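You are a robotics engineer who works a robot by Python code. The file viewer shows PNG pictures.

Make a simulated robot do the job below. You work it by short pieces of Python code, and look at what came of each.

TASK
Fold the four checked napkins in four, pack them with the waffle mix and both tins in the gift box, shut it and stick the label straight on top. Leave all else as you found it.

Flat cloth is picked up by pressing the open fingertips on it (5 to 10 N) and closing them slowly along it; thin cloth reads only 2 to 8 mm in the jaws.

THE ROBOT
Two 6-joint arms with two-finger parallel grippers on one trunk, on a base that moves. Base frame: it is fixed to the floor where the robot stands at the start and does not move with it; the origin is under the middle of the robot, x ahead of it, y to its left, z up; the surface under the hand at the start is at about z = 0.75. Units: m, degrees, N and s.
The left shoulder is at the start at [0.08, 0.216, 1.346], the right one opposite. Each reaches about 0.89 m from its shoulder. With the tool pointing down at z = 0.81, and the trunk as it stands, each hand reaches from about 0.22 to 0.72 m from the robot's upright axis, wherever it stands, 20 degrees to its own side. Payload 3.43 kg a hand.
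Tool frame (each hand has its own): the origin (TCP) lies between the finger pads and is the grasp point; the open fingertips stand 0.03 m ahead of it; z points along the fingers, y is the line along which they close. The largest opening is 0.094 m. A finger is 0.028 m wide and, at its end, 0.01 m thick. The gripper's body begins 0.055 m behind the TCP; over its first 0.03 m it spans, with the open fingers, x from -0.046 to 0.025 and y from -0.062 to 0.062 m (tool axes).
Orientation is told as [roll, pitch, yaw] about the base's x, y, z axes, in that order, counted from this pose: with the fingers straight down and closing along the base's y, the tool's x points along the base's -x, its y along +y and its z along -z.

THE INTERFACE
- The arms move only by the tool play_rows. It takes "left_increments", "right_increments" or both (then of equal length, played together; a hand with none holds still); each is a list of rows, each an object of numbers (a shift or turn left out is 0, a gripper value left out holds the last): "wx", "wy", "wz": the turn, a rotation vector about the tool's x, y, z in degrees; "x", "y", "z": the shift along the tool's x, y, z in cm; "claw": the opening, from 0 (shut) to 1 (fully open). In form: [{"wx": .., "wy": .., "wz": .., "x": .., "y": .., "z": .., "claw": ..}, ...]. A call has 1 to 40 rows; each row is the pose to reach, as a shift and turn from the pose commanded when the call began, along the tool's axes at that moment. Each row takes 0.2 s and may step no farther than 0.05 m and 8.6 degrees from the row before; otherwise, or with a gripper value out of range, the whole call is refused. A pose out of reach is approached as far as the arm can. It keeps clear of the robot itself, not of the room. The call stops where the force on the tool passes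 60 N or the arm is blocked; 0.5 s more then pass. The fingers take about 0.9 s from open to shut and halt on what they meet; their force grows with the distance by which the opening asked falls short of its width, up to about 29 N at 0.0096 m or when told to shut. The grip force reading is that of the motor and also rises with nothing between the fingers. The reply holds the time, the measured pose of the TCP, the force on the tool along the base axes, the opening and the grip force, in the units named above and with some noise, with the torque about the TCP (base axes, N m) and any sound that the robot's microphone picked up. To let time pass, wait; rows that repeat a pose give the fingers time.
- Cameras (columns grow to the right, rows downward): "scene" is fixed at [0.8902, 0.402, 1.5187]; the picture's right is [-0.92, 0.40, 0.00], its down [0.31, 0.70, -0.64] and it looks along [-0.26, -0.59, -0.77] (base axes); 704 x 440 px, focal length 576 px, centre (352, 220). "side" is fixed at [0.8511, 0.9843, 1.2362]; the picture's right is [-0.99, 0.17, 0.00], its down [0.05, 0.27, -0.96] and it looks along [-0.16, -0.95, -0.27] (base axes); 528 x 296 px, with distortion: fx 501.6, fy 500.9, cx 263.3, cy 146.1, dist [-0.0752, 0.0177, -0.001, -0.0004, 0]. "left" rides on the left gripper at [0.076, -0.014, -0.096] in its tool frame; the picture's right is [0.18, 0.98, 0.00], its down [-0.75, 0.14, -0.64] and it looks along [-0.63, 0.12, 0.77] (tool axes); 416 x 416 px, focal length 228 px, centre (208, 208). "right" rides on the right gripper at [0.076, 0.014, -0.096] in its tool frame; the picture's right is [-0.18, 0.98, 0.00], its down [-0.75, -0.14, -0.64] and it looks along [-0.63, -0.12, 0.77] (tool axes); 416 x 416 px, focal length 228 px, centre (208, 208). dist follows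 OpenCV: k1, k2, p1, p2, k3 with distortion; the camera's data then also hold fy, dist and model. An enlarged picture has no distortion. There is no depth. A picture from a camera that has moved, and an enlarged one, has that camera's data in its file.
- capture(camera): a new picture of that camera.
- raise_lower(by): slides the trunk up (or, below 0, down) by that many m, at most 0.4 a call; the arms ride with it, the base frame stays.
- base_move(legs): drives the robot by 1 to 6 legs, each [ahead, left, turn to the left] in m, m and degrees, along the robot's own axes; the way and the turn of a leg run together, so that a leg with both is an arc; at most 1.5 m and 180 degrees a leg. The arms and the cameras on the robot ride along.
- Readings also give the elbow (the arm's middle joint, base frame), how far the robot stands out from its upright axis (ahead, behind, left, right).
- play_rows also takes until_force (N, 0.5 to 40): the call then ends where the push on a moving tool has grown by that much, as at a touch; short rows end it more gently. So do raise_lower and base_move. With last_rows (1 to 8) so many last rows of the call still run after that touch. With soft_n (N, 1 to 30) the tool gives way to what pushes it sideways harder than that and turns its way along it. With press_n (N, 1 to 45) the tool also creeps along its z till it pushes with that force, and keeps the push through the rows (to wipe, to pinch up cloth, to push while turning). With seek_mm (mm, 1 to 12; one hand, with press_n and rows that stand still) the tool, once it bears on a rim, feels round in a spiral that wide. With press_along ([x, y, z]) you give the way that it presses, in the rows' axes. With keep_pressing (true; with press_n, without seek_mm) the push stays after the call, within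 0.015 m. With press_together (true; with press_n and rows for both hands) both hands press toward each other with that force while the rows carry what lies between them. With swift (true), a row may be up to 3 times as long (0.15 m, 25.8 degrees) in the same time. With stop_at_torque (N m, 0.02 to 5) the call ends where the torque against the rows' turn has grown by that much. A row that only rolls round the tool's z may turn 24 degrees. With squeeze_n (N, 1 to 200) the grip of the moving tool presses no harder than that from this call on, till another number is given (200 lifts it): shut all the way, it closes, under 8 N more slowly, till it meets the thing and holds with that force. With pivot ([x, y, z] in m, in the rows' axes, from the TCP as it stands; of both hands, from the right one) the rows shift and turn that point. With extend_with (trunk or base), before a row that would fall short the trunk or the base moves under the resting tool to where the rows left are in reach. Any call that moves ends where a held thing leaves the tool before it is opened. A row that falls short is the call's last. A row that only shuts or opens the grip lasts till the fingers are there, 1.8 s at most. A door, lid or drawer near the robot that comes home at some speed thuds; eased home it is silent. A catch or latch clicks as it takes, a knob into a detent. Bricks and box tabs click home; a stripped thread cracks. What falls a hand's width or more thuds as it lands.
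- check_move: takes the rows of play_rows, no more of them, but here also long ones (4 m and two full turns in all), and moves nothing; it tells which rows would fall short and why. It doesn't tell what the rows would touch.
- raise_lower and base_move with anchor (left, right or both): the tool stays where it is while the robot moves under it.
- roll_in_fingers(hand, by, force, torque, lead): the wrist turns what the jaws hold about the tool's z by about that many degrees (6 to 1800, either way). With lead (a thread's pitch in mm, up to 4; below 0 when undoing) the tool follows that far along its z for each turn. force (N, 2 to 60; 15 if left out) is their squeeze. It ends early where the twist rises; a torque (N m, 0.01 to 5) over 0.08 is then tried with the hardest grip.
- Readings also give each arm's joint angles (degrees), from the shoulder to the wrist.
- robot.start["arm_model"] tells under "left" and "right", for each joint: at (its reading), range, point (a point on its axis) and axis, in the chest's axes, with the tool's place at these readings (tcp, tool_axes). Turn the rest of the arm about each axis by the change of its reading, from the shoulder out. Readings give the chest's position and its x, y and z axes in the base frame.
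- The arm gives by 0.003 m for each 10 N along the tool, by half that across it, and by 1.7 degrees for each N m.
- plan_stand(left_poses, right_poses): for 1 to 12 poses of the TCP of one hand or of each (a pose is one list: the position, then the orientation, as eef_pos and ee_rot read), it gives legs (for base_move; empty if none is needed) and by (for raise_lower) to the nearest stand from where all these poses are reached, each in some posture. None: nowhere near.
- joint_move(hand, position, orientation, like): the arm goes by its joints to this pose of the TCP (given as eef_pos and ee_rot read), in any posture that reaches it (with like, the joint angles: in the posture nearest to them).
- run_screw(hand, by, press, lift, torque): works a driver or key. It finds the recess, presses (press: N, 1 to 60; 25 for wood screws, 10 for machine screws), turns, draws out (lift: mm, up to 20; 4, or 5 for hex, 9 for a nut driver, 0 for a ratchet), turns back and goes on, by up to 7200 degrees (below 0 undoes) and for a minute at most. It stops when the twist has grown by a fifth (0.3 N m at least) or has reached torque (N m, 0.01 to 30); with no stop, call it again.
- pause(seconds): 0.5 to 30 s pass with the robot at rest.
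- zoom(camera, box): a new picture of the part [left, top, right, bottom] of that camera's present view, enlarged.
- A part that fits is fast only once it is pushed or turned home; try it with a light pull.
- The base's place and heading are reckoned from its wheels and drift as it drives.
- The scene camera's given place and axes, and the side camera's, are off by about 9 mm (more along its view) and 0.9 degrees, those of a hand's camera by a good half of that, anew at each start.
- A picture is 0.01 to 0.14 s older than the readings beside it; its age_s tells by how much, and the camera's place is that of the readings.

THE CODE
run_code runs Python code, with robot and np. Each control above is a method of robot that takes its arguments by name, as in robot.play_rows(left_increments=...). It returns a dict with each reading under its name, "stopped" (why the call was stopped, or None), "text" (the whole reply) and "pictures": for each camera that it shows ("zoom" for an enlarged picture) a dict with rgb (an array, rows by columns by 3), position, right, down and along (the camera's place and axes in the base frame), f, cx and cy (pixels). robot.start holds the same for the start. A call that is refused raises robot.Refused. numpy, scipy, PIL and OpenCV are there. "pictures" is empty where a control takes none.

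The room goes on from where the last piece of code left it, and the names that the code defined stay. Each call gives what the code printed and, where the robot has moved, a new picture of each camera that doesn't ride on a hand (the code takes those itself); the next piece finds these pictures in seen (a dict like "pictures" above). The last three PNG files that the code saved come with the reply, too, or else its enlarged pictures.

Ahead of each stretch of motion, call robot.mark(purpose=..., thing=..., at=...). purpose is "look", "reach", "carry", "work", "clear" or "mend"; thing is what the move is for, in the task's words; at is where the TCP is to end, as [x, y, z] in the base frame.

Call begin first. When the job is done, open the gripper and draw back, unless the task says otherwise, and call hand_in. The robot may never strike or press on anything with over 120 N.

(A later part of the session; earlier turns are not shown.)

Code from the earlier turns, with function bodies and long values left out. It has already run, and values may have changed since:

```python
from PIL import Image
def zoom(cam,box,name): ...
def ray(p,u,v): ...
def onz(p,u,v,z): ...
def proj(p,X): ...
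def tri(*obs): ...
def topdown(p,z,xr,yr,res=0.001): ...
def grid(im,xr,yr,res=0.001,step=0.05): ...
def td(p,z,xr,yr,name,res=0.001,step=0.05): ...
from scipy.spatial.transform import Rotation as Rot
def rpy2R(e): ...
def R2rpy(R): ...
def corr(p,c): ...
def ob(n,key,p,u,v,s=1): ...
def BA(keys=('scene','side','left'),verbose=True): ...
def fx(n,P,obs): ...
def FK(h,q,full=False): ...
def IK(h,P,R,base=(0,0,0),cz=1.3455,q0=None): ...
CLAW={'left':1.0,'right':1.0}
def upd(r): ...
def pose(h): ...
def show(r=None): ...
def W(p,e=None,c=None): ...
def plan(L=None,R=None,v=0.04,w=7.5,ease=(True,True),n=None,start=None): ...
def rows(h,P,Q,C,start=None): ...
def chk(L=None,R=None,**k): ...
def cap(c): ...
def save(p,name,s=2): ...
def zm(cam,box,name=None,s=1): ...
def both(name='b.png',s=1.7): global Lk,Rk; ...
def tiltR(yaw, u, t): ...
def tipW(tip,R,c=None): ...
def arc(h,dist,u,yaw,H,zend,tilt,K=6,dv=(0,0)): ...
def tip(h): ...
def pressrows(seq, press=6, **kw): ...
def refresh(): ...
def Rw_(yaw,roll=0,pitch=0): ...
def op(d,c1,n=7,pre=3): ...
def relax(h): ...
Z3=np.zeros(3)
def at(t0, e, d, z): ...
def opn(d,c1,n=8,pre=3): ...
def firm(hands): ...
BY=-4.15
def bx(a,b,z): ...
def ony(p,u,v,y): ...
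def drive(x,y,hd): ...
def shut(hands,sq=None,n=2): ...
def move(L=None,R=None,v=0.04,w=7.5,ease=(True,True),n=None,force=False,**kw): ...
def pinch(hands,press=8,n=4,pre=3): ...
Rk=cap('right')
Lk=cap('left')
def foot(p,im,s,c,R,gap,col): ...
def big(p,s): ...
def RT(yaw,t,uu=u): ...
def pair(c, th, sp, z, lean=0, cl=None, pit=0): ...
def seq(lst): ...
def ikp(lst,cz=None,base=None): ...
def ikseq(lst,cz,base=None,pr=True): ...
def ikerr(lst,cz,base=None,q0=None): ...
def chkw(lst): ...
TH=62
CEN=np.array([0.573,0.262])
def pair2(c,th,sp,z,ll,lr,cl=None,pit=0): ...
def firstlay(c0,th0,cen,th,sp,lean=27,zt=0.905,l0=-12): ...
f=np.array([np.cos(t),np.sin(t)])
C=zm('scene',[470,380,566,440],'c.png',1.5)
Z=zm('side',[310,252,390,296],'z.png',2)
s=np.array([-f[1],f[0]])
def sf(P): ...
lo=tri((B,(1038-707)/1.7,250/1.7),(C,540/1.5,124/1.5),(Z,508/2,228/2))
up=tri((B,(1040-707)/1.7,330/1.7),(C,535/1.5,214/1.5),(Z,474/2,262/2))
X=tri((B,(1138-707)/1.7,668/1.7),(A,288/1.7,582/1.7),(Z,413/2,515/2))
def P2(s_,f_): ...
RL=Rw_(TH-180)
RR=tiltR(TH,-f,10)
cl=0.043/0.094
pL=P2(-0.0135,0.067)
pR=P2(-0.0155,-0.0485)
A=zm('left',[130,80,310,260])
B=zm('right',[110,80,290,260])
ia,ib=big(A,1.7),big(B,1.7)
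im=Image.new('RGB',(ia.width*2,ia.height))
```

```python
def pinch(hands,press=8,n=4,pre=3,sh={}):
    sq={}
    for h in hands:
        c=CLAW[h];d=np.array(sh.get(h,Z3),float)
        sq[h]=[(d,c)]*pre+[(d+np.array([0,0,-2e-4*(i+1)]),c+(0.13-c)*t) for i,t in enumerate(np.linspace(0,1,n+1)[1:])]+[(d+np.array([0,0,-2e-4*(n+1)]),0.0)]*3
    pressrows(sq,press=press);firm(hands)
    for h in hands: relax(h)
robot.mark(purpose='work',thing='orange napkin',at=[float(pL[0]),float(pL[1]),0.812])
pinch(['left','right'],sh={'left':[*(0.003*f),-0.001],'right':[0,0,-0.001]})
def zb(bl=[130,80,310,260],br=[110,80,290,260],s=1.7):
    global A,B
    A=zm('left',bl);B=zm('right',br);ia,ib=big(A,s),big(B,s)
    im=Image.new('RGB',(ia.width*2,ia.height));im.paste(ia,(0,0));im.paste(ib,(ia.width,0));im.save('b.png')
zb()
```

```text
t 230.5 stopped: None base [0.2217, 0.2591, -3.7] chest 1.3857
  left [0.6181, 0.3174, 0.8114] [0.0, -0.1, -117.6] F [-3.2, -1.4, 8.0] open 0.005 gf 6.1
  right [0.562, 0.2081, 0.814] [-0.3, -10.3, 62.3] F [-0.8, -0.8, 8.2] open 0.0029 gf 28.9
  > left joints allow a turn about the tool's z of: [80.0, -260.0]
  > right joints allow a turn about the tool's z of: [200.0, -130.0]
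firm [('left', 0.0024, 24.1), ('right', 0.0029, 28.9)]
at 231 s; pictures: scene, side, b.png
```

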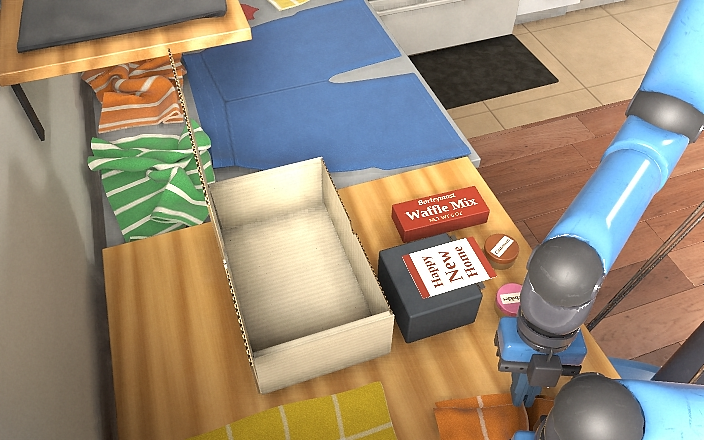

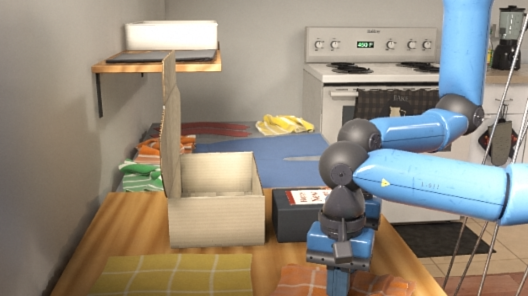

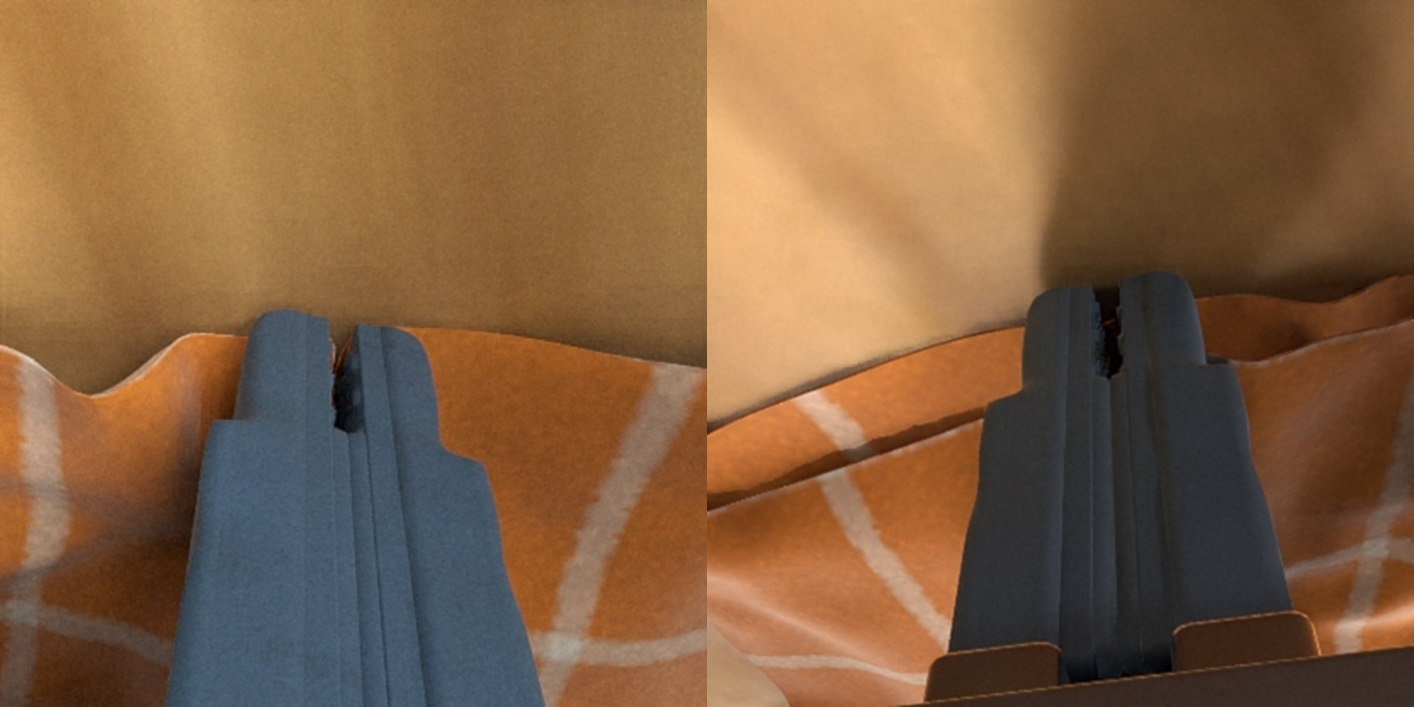

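```python
print(BY,bx(0,0,0.8),bx(0.185,-0.3025,0.8))
SP2=float(np.linalg.norm(tip('left')[:2]-tip('right')[:2]));print(SP2,tip('left'),tip('right'))
def pairo(c,th,sp,z,lean=0,cl=None,ol=0,orr=0):
    # as pair, with each hand leaned outward by ol / orr degrees
    t=np.radians(th);s_=np.array([-np.sin(t),np.cos(t)]);f_=np.array([np.cos(t),np.sin(t)]);out=[]
    for sg,yw,o in((1,th-90,ol),(-1,th+90,orr)):
        p=np.array(c)[:2]+sg*sp/2*s_
        R=Rot.from_rotvec(np.array([*s_,0])*np.radians(lean)).as_matrix()@tiltR(yw,sg*s_,o)
        out.append(tipW([p[0],p[1],z],R,cl))
    return out
c0=(tip('left')+tip('right'))[:2]/2
BM=-0.101
def boxlay(dz=0,sp=0.118,o=4):
    return [pairo(bx(a,BM,0),BY,sp,z+dz,ln,None,0,o) for a,z,ln in((0.162,0.95,-38),(0.163,0.907,-35),(0.135,0.883,-30),(0.085,0.842,-19),(0.048,0.813,-8))]
lift=[pairo(c0,-28,SP2,0.82,-2,None,0,8),pairo(c0,-26,SP2+0.001,0.88,-8,None,0,6),pairo(c0+[0.02,0],-20,SP2+0.001,0.95,-22,None,0,5)]
over=[pairo([0.69,0.21],-12,SP2,1.015,-38,None,0,4),pairo([0.77,0.10],-6,SP2,1.025,-42,None,0,4),pairo(bx(0.135,BM,0),BY,SP2,1.015,-42,None,0,4)]
v=lift+over+boxlay()
for r in ikerr(v,1.386): print(r)
print(chkw(v))
```

```text
-4.15 [0.6926 0.0798 0.8   ] [ 0.8552 -0.2353  0.8   ]
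0.1168851055793748 [0.6179 0.3173 0.7792] [0.565  0.2132 0.7821]
[(106, -100, -91, 0.0), (111, -94, -31, 0.0)]
[(119, -105, -89, 0.0), (121, -103, -30, 0.0)]
[(133, -101, -84, 0.0), (130, -107, -38, 0.0)]
[(130, -94, -72, 0.0), (134, -96, -60, 0.0)]
[(107, -89, -59, 0.0), (127, -87, -85, 0.0)]
[(73, -79, -46, 0.0), (112, -84, -103, 0.0)]
[(56, -69, -42, 0.0), (98, -77, -104, 0.0)]
[(44, -63, -40, 0.0), (91, -73, -105, 0.0)]
[(45, -66, -41, 0.0), (92, -76, -105, 0.0)]
[(42, -70, -42, 0.0), (90, -84, -104, 0.0)]
[(31, -70, -44, 0.0), (86, -91, -104, 0.0)]
every row is in reach
at 231 s; pictures: scene, side
```

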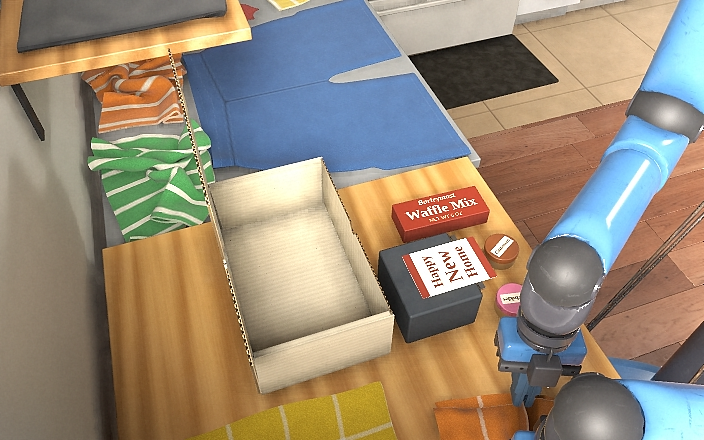

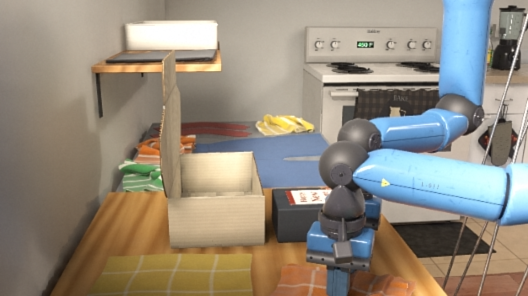

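```python
v=lift+over
robot.mark(purpose='carry',thing='orange napkin',at=[float(x) for x in v[-1][0][0]])
move(*seq(v),v=[0.02,0.03,0.035,0.04,0.04,0.035],w=7)
both()
Z=zm('side',[140,110,340,260],'z.png',1.8)
```

```text
t 235.5 stopped: None base [0.2217, 0.2591, -3.7] chest 1.3857
  left [0.8037, 0.0272, 1.0333] [41.9, 0.5, -94.3] F [-1.6, -2.8, 2.1] open 0.0024 gf 23.7
  right [0.7965, -0.0904, 1.0345] [-41.6, -3.0, 88.3] F [1.1, 0.3, 1.2] open 0.0019 gf 28.9
  > left joints allow a turn about the tool's z of: [120.0, -210.0]
  > right joints allow a turn about the tool's z of: [270.0, -70.0]
at 236 s; pictures: scene, side, b.png, z.png
```

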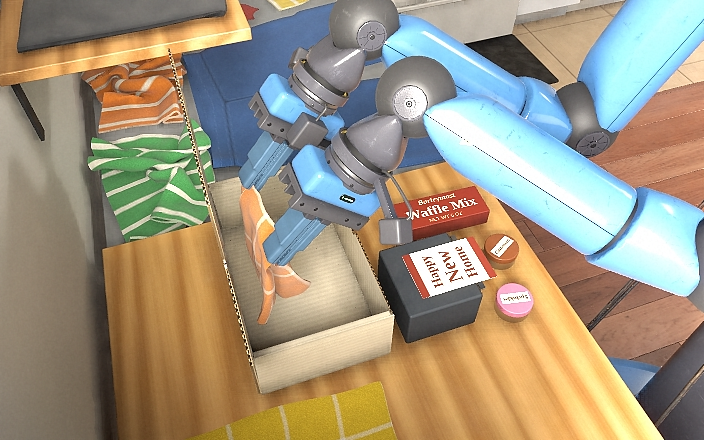

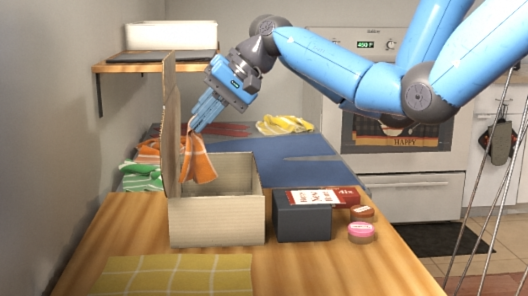

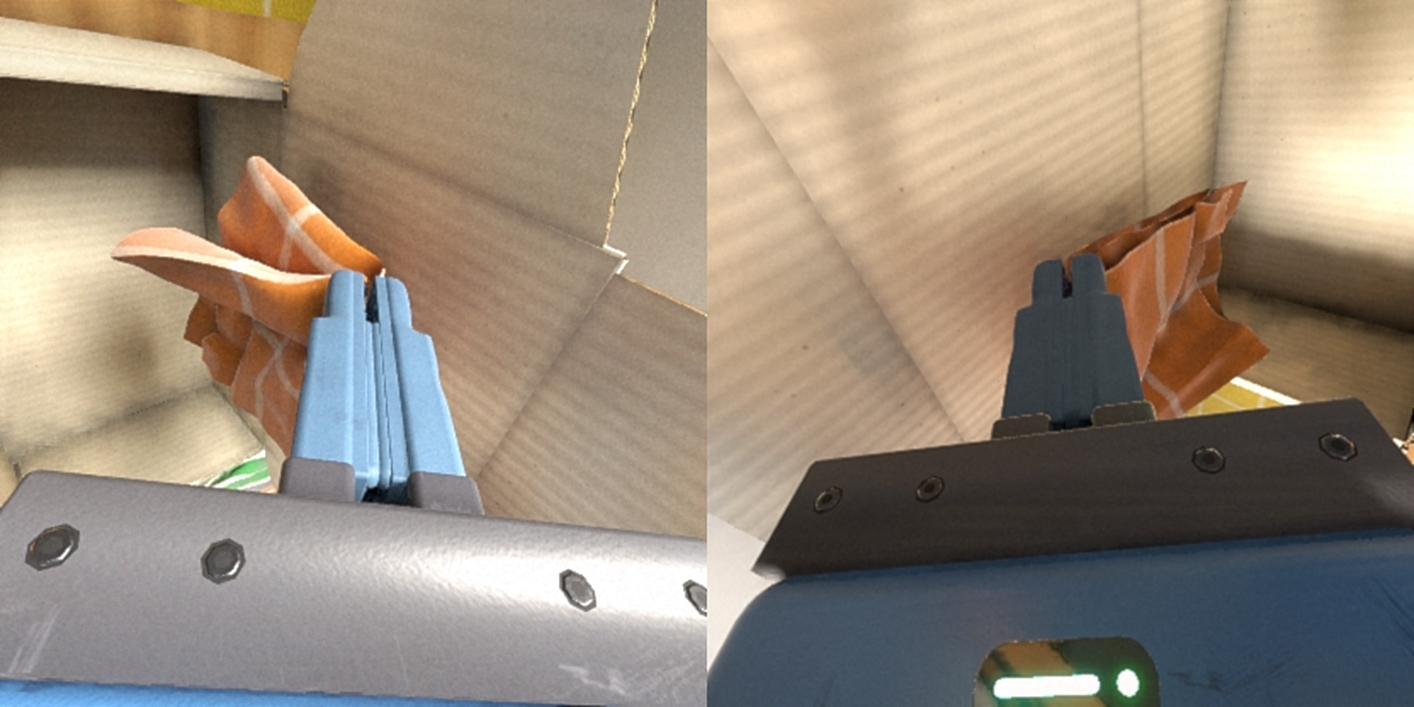

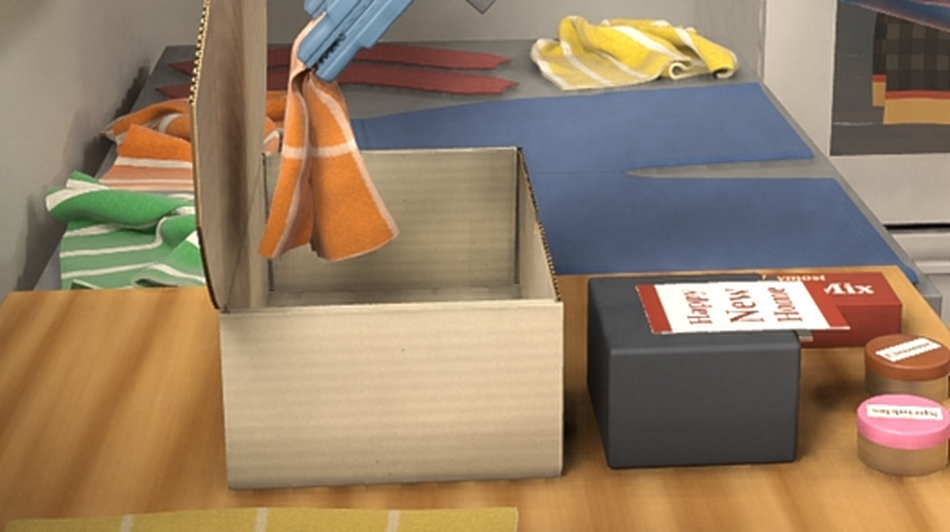

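```python
def ab(P):
    o=bx(0,0,0);ea=bx(1,0,0)-o;eb=bx(0,1,0)-o;P=np.array(P,float)
    return round(float((P-o)@ea),4),round(float((P-o)@eb),4),round(float(P[2]),4)
S=cap('scene')
for nm,obs in(('nearcrease',((Z,398/1.8,235/1.8),(Lk,112/1.7,255/1.7),(S,311,284))),('farcrease',((Z,272/1.8,258/1.8),(Lk,255/1.7,157/1.7),(S,263,324)))):
    X=tri(*obs);print(nm,X,ab(X[0]))
print(ab(tip('left')),ab(tip('right')))
zb([40,70,260,290],[190,80,350,240])
C=zm('scene',[200,175,360,335],'c.png',1.6)
```

```text
nearcrease (array([0.7756, 0.0091, 0.9039]), [0.0003, 0.0009, 0.0011]) (0.0879, -0.0645, 0.9039)
farcrease (array([0.8485, 0.0422, 0.9053]), [0.0014, 0.001, 0.002]) (0.1582, -0.0262, 0.9053)
(0.1347, -0.0443, 1.011) (0.1358, -0.1602, 1.0121)
at 236 s; pictures: b.png, c.png
```

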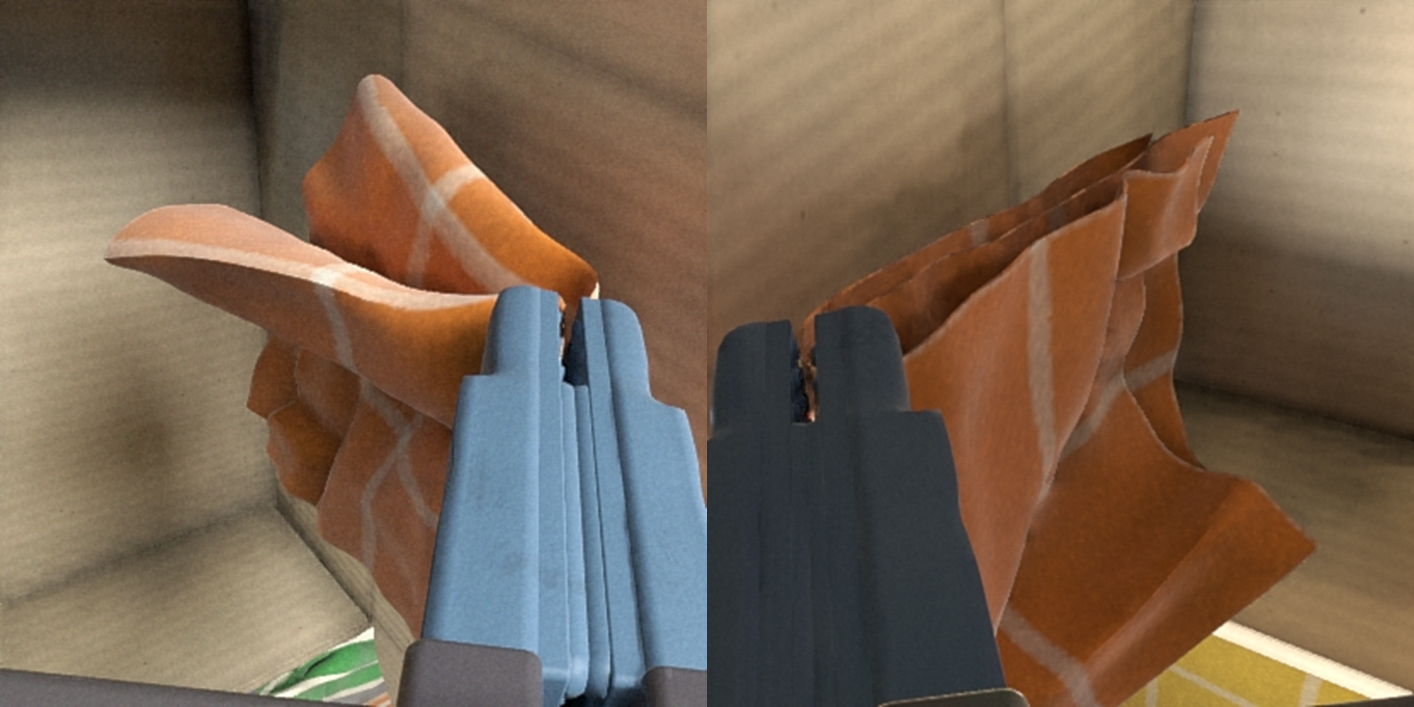

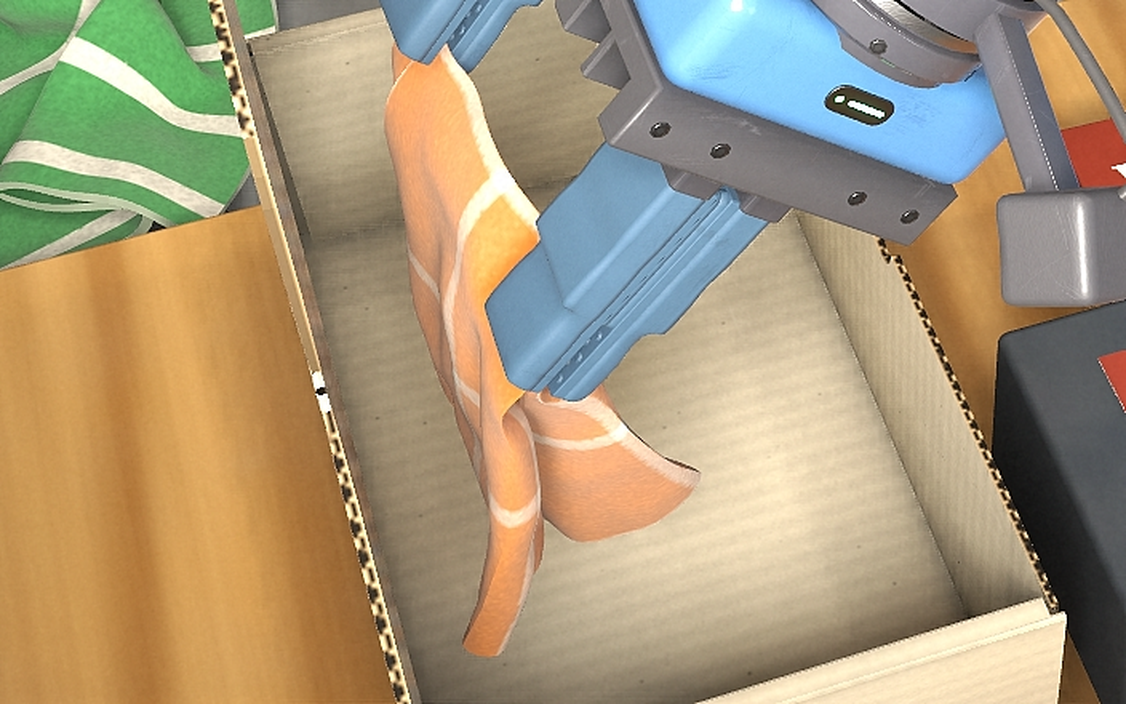

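```python
def boxlay(dz=0,sp=0.117,o=4,db=0):
    pts=((0.15,-0.042,0.96,-41),(0.168,-0.040,0.90,-40),(0.165,-0.042,0.886,-38),(0.143,-0.058,0.893,-32),(0.117,-0.074,0.893,-24),(0.085,-0.081,0.88,-15),(0.05,-0.084,0.85,-6),(0.033,-0.084,0.813,0))
    return [pairo(bx(a,b+db-sp/2,0),BY,sp,z+dz,ln,None,0,o) for a,b,z,ln in pts]
v=boxlay()
for r in ikerr(v,1.386): print(r)
print(chkw(v))
for bs,cz in(((0.23,0.20,-3.7),1.386),((0.2217,0.2591,-3.7),1.34),((0.23,0.22,-12),1.386)):
    print(bs,cz,ikerr(v,cz,bs)[-3:])
```

```text
[(62, -70, -42, 0.0), (103, -75, -104, 0.0)]
[(44, -58, -36, 0.0), (91, -66, -106, 0.0)]
[(39, -57, -35, 0.0), (89, -66, -106, 0.0)]
[(40, -63, -38, 0.0), (91, -75, -107, 0.0)]
[(36, -68, -40, 0.0), (92, -85, -107, 0.0)]
[(29, -71, -41, 0.0), (91, -94, -107, 0.0)]
[(12, -65, -42, 3.7), (87, -98, -108, 0.0)]
[(12, -64, -44, 19.5), (79, -97, -108, 0.0)]
left hand would fall short: row 8 (row 8: the arm is stretched; short by 0.04 m and 6.0 degrees; the last pose is in reach with the trunk moved by -0.2 m; with extend_with the robot looks for a place from which the rows are in reach)
(0.23, 0.2, -3.7) 1.386 [[(57, -83, -47, 0.0), (97, -94, -100, 0.0)], [(51, -85, -47, 0.0), (93, -99, -101, 0.0)], [(38, -79, -47, 0.0), (86, -98, -101, 0.0)]]
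(0.2217, 0.2591, -3.7) 1.34 [[(43, -82, -43, 0.0), (97, -101, -106, 0.0)], [(35, -82, -43, 0.0), (93, -106, -107, 0.0)], [(12, -70, -44, 3.8), (87, -105, -107, 0.0)]]
(0.23, 0.22, -12) 1.386 [[(63, -86, -45, 0.0), (89, -92, -101, 0.0)], [(58, -88, -44, 0.0), (85, -97, -101, 0.0)], [(47, -84, -45, 0.0), (78, -96, -101, 0.0)]]
at 236 s; pictures: scene, side
```

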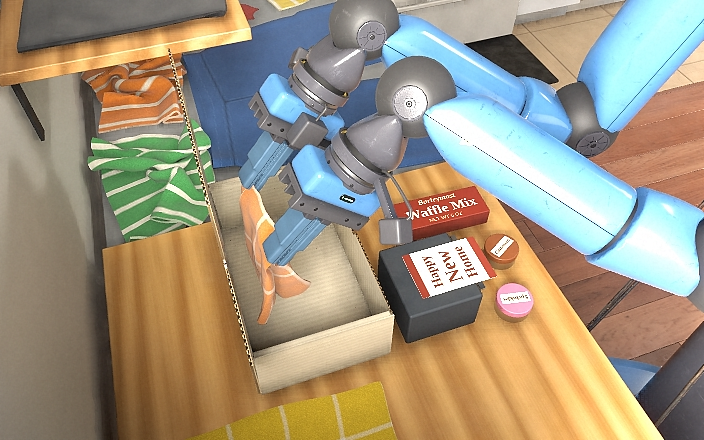

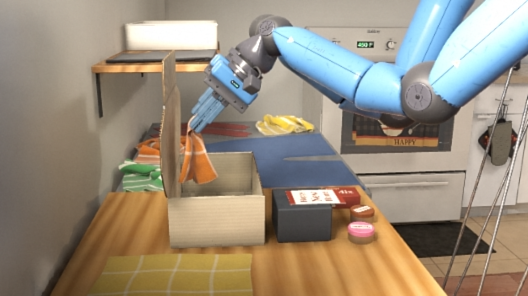

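```python
def boxlay(dz=0,sp=0.117,db=0):
    pts=((0.15,-0.042,0.96,-41,0),(0.168,-0.040,0.90,-40,0),(0.165,-0.042,0.886,-38,0),(0.143,-0.058,0.893,-32,2),(0.117,-0.074,0.893,-24,4),(0.085,-0.080,0.88,-15,6),(0.05,-0.081,0.85,-7,8),(0.034,-0.081,0.814,-2,9))
    return [pairo(bx(a,b+db-sp/2,0),BY,sp,z+dz,ln,None,ol,3) for a,b,z,ln,ol in pts]
v=boxlay()
print(ikerr(v,1.386)[-3:],chkw(v))
robot.mark(purpose='carry',thing='orange napkin',at=[float(x) for x in v[-1][0][0]])
move(*seq(v[:6]),v=[0.035,0.03]+[0.018]*4,w=6)
C=zm('scene',[200,190,400,390],'c.png',1.6)
both()
```

```text
[[(42, -72, -45, 0.0), (91, -93, -107, 0.0)], [(39, -73, -46, 0.0), (88, -97, -107, 0.0)], [(20, -63, -49, 0.0), (82, -96, -107, 0.0)]] every row is in reach
t 239.0 stopped: None base [0.2217, 0.2591, -3.7] chest 1.3857
  left [0.7639, -0.0024, 0.9084] [15.0, -6.0, -95.6] F [-1.9, -2.5, 0.2] open 0.0024 gf 23.4
  right [0.7553, -0.1243, 0.9092] [-15.2, -2.9, 86.7] F [0.7, 1.4, 0.9] open 0.0019 gf 29.1
  > left joints allow a turn about the tool's z of: [120.0, -210.0]
  > right joints allow a turn about the tool's z of: [280.0, -60.0]
at 239 s; pictures: scene, side, c.png, b.png
```

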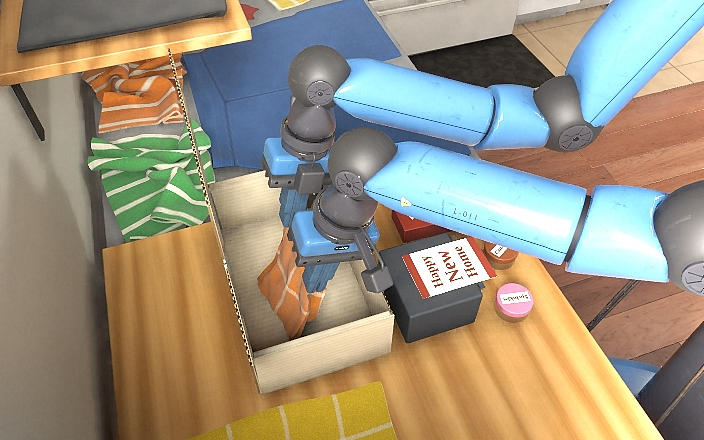

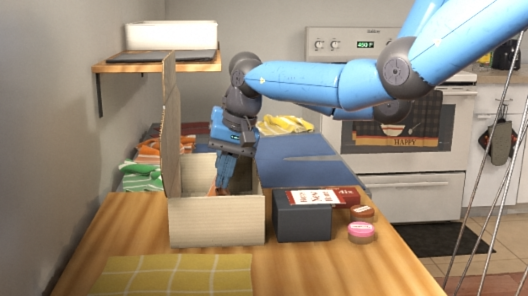

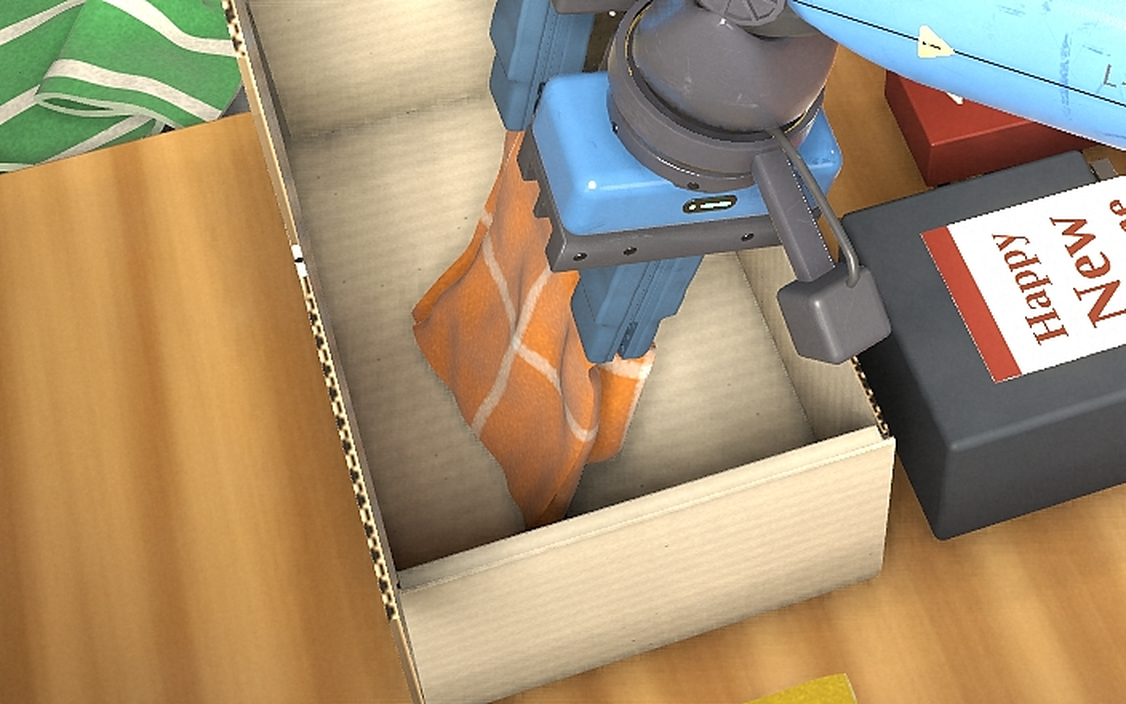

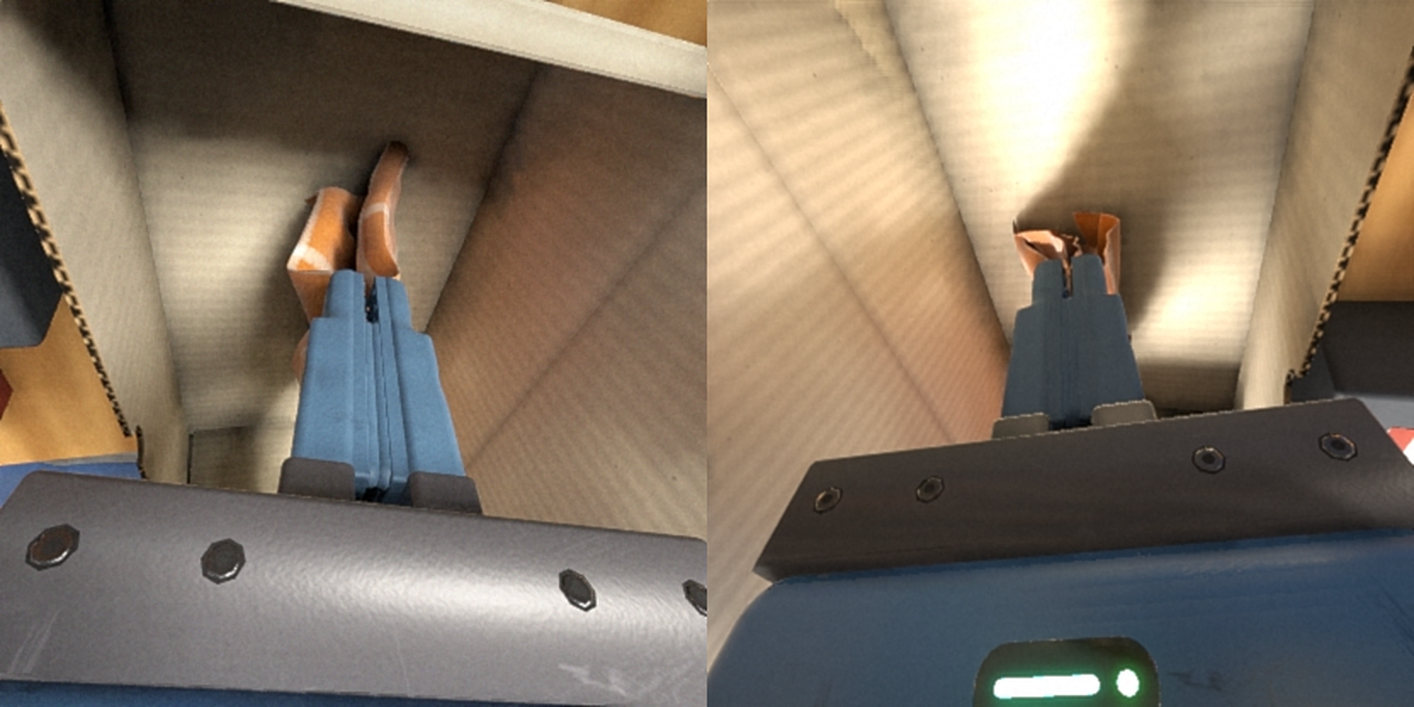

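```python
zb([140,60,280,200],[150,90,290,230])
print(ab(onz(Lk,325/1.7,190/1.7,0.785)),ab(onz(Lk,397/1.7,143/1.7,0.785)),ab(onz(C,600/1.6,460/1.6,0.785)),ab(onz(C,415/1.6,322/1.6,0.785)))
print(ab(onz(Rk,(1016-707)/1.7,222/1.7,0.785)),ab(onz(Rk,(1118-707)/1.7,216/1.7,0.785)),ab(onz(Rk,(1074-707)/1.7,213/1.7,0.785)))
print(ab(tip('left')),ab(tip('right')))
```

```text
(0.09, -0.0817, 0.785) (0.1221, -0.056, 0.785) (0.0907, -0.0813, 0.785) (0.147, -0.1739, 0.785)
(0.1464, -0.1812, 0.785) (0.0841, -0.1805, 0.785) (0.1091, -0.1841, 0.785)
(0.0848, -0.08, 0.8796) (0.0852, -0.1974, 0.8803)
at 239 s; pictures: b.png
```

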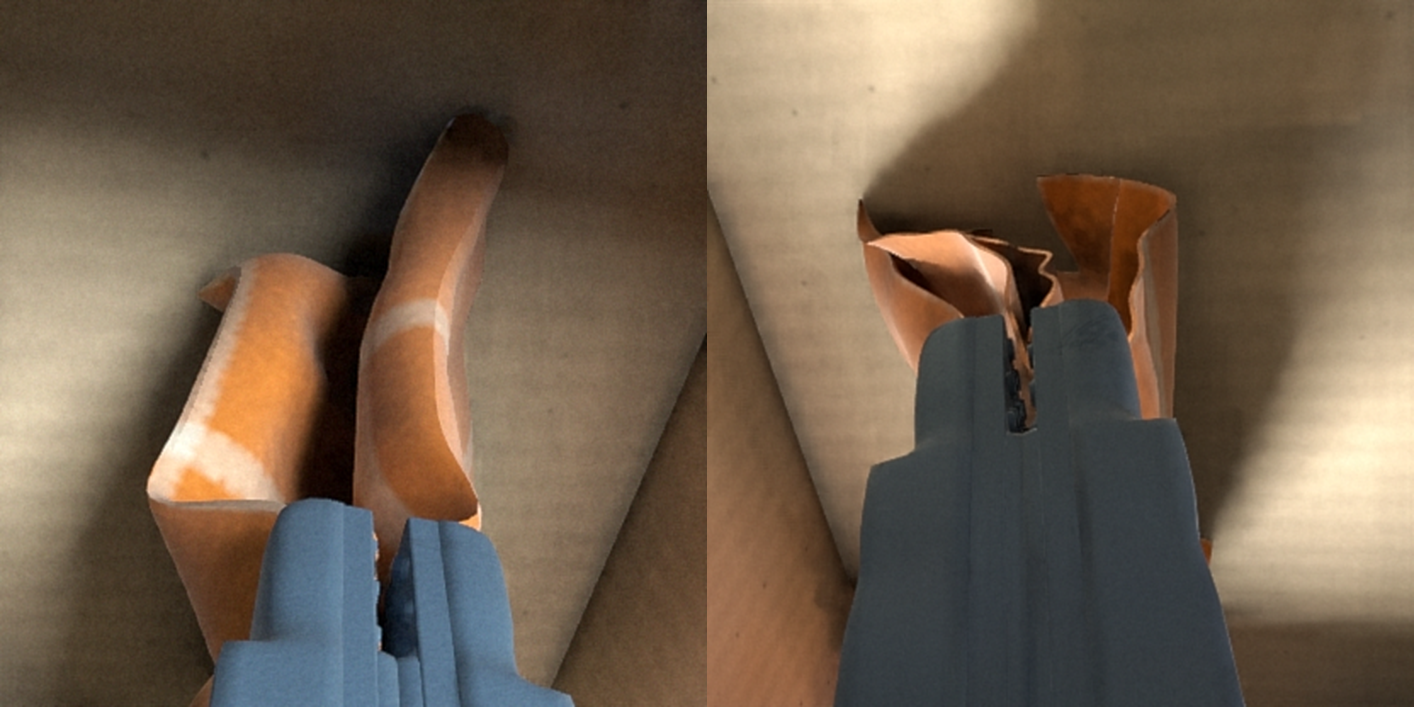

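```python
def bp(a,b,z,ln,ol=0,cl=None,sp=0.117,orr=3): return pairo(bx(a,b-sp/2,0),BY,sp,z,ln,cl,ol,orr)
v=[bp(0.095,-0.078,0.905,-20,5),bp(0.14,-0.066,0.912,-33,2),bp(0.168,-0.058,0.908,-40,0)]
robot.mark(purpose='mend',thing='orange napkin',at=[float(x) for x in v[-1][0][0]])
move(*seq(v),v=0.025,w=6)
C=zm('scene',[200,190,400,390],'c.png',1.6)
zb([60,70,260,270],[150,70,350,270])
```

```text
t 240.9 stopped: None base [0.2217, 0.2591, -3.7] chest 1.3857
  left [0.837, 0.0106, 0.9317] [40.0, 0.1, -94.4] F [-3.0, -2.6, 0.8] open 0.0024 gf 23.1
  right [0.8287, -0.1066, 0.9307] [-40.0, -2.2, 87.8] F [1.0, 0.4, 0.8] open 0.0019 gf 29.4
  > left joints allow a turn about the tool's z of: [130.0, -200.0]
  > right joints allow a turn about the tool's z of: [280.0, -60.0]
at 241 s; pictures: scene, side, c.png, b.png
```

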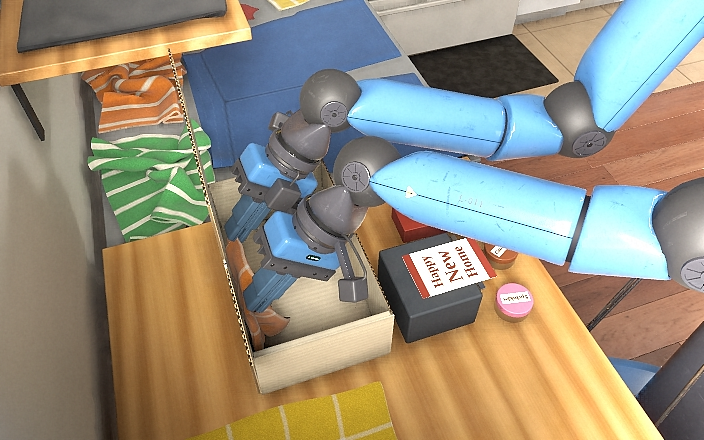

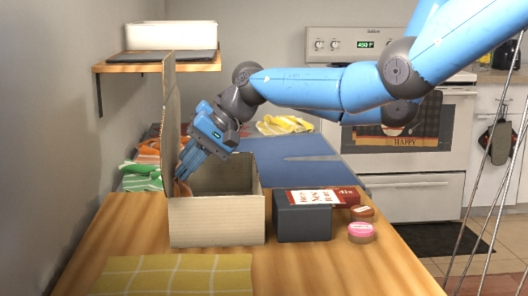

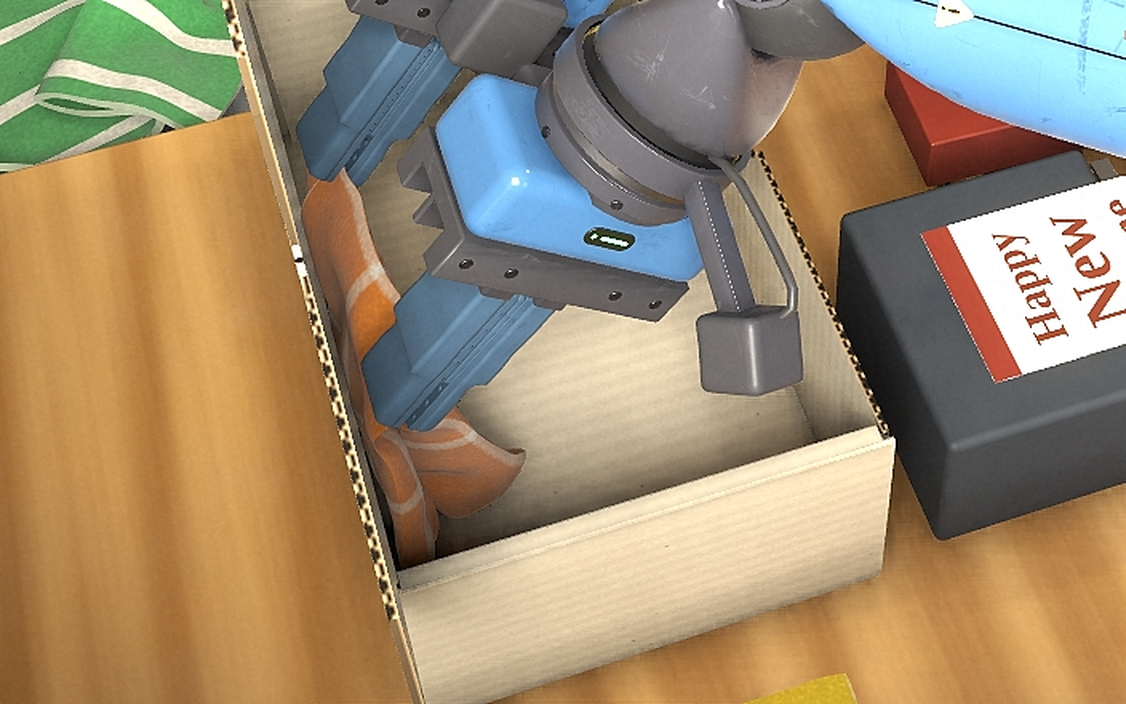

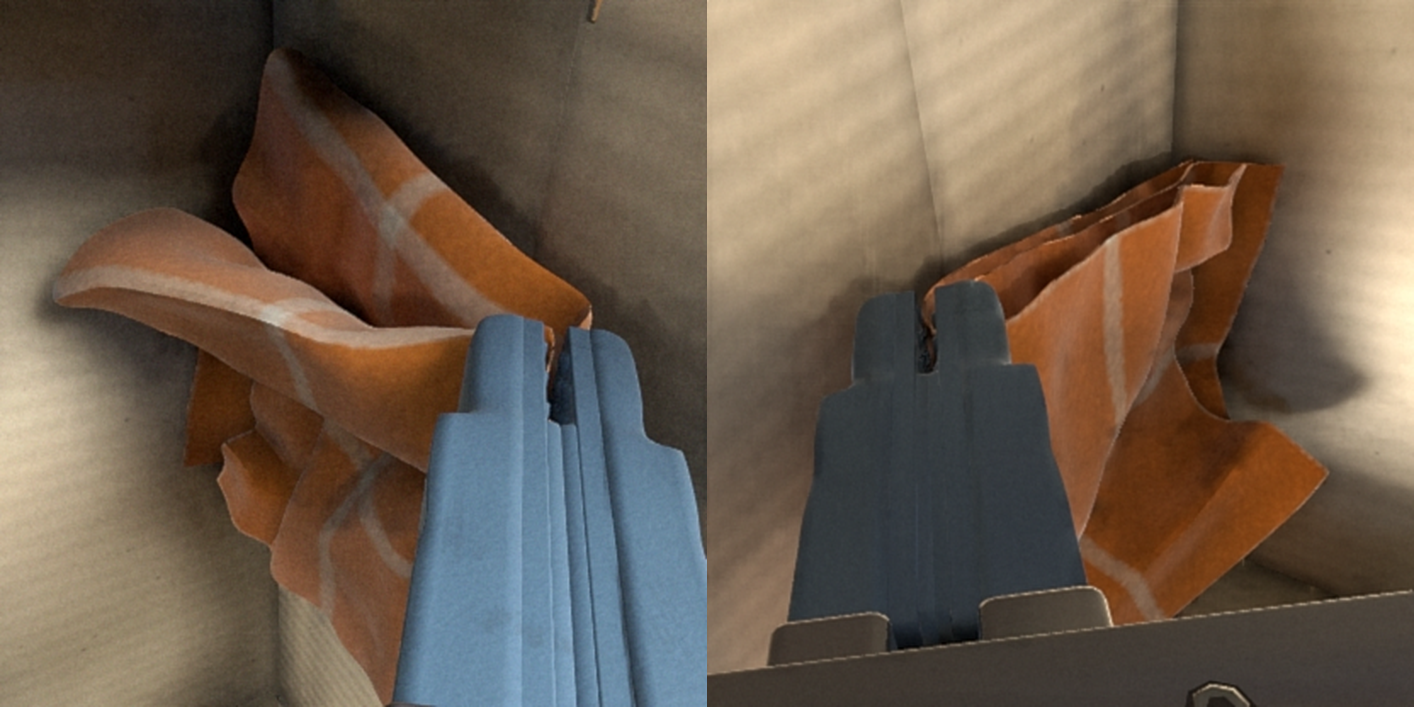

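```python
v=[bp(0.166,-0.058,0.893,-39,0),bp(0.14,-0.068,0.879,-32,2),bp(0.11,-0.076,0.861,-22,4),bp(0.085,-0.080,0.847,-15,6)]
robot.mark(purpose='carry',thing='orange napkin',at=[float(x) for x in bp(0.03,-0.081,0.814,-2,9)[0][0]])
move(*seq(v),v=0.02,w=6)
C=zm('scene',[200,190,400,390],'c.png',1.6)
zb([110,70,310,270],[110,70,310,270])
```

```text
t 243.2 stopped: None base [0.2217, 0.2591, -3.7] chest 1.3857
  left [0.7642, -0.0023, 0.8755] [15.3, -5.8, -95.5] F [-1.6, -3.0, -0.1] open 0.0024 gf 23.3
  right [0.7552, -0.1241, 0.8761] [-15.0, -3.1, 86.7] F [0.6, 0.7, 1.2] open 0.0019 gf 28.9
  > left joints allow a turn about the tool's z of: [120.0, -210.0]
  > right joints allow a turn about the tool's z of: [280.0, -60.0]
at 244 s; pictures: scene, side, c.png, b.png
```

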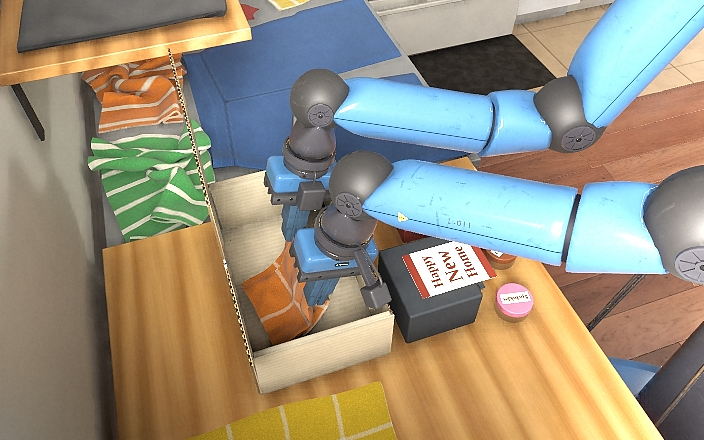

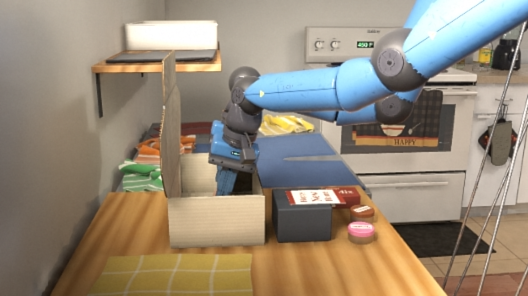

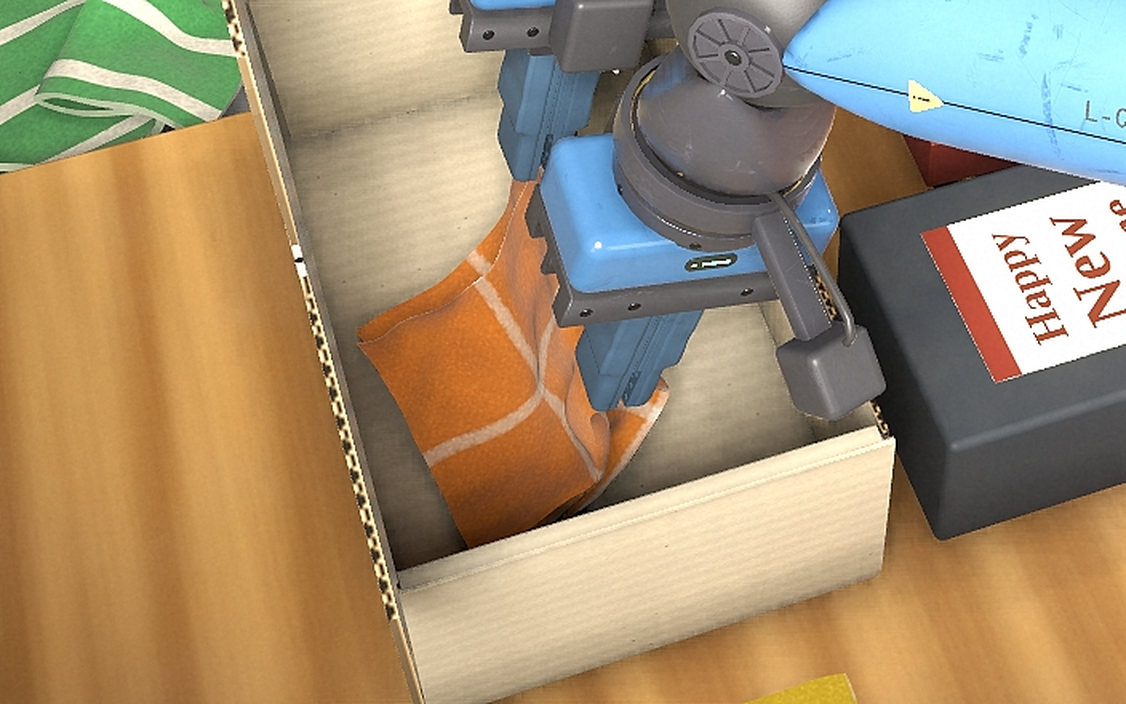

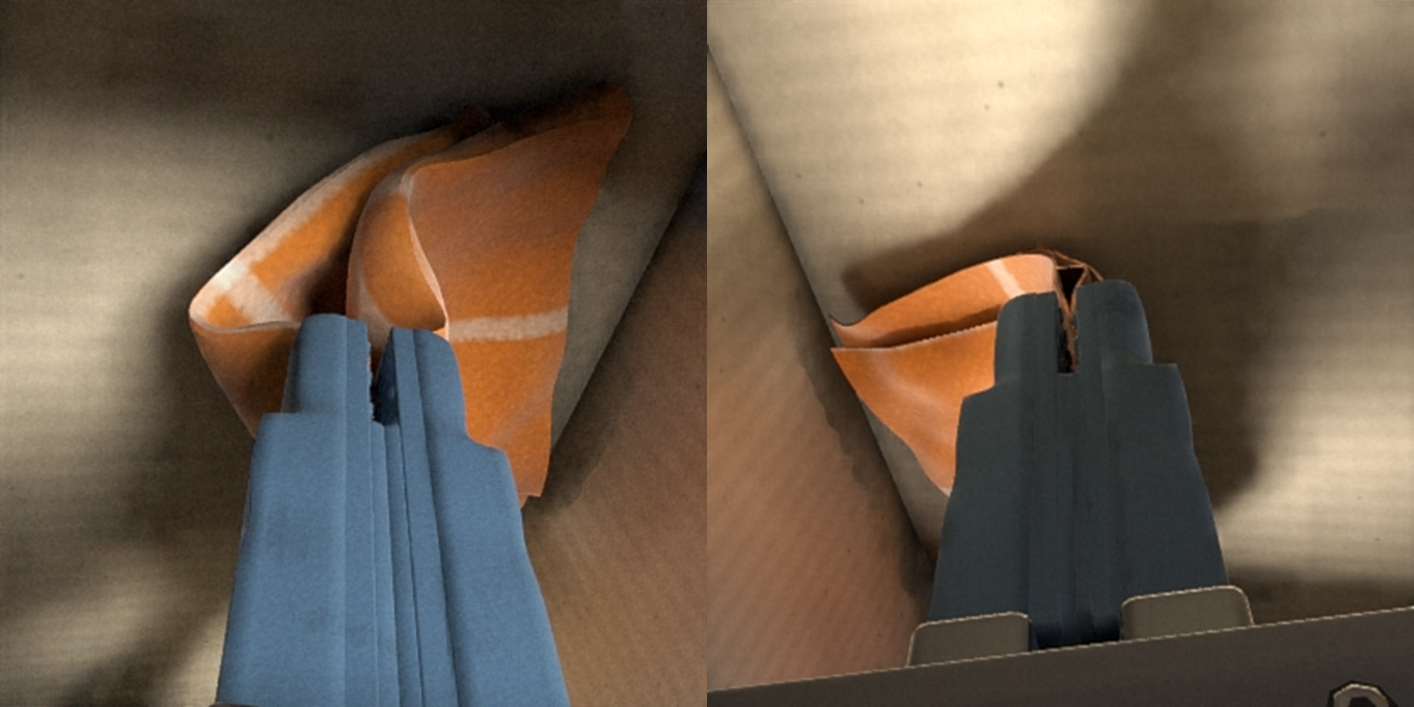

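```python
v=[bp(0.056,-0.081,0.830,-8,8),bp(0.036,-0.081,0.814,-2,9)]
move(*seq(v),v=0.018,w=6,quiet=True)
robot.mark(purpose='clear',thing='orange napkin',at=[float(x) for x in bp(0.06,-0.06,0.92,-15,4)[0][0]])
move(*seq([bp(0.036,-0.081,0.8145,-2,9,0.2)]),n=2,hold=1,ease=(False,False),quiet=True,squeeze_n=200)
v=[bp(0.037,-0.081,0.85,-2,8,0.2),bp(0.05,-0.075,0.90,-10,5,0.25),bp(0.055,-0.065,0.925,-16,3,0.3)]
move(*seq(v),v=0.03,w=7)
C=zm('scene',[200,190,400,390],'c.png',1.6)
both()
```

```text
t 247.8 stopped: None base [0.2217, 0.2592, -3.7] chest 1.3857
  left [0.7344, 0.013, 0.9543] [15.9, -2.9, -95.0] F [-1.8, -1.8, -1.2] open 0.0264 gf 0.1
  right [0.7258, -0.1061, 0.9542] [-15.9, -2.6, 86.7] F [-1.2, -1.1, 0.5] open 0.0266 gf 0.2
  > left joints allow a turn about the tool's z of: [120.0, -210.0]
  > right joints allow a turn about the tool's z of: [270.0, -60.0]
at 248 s; pictures: scene, side, c.png, b.png
```

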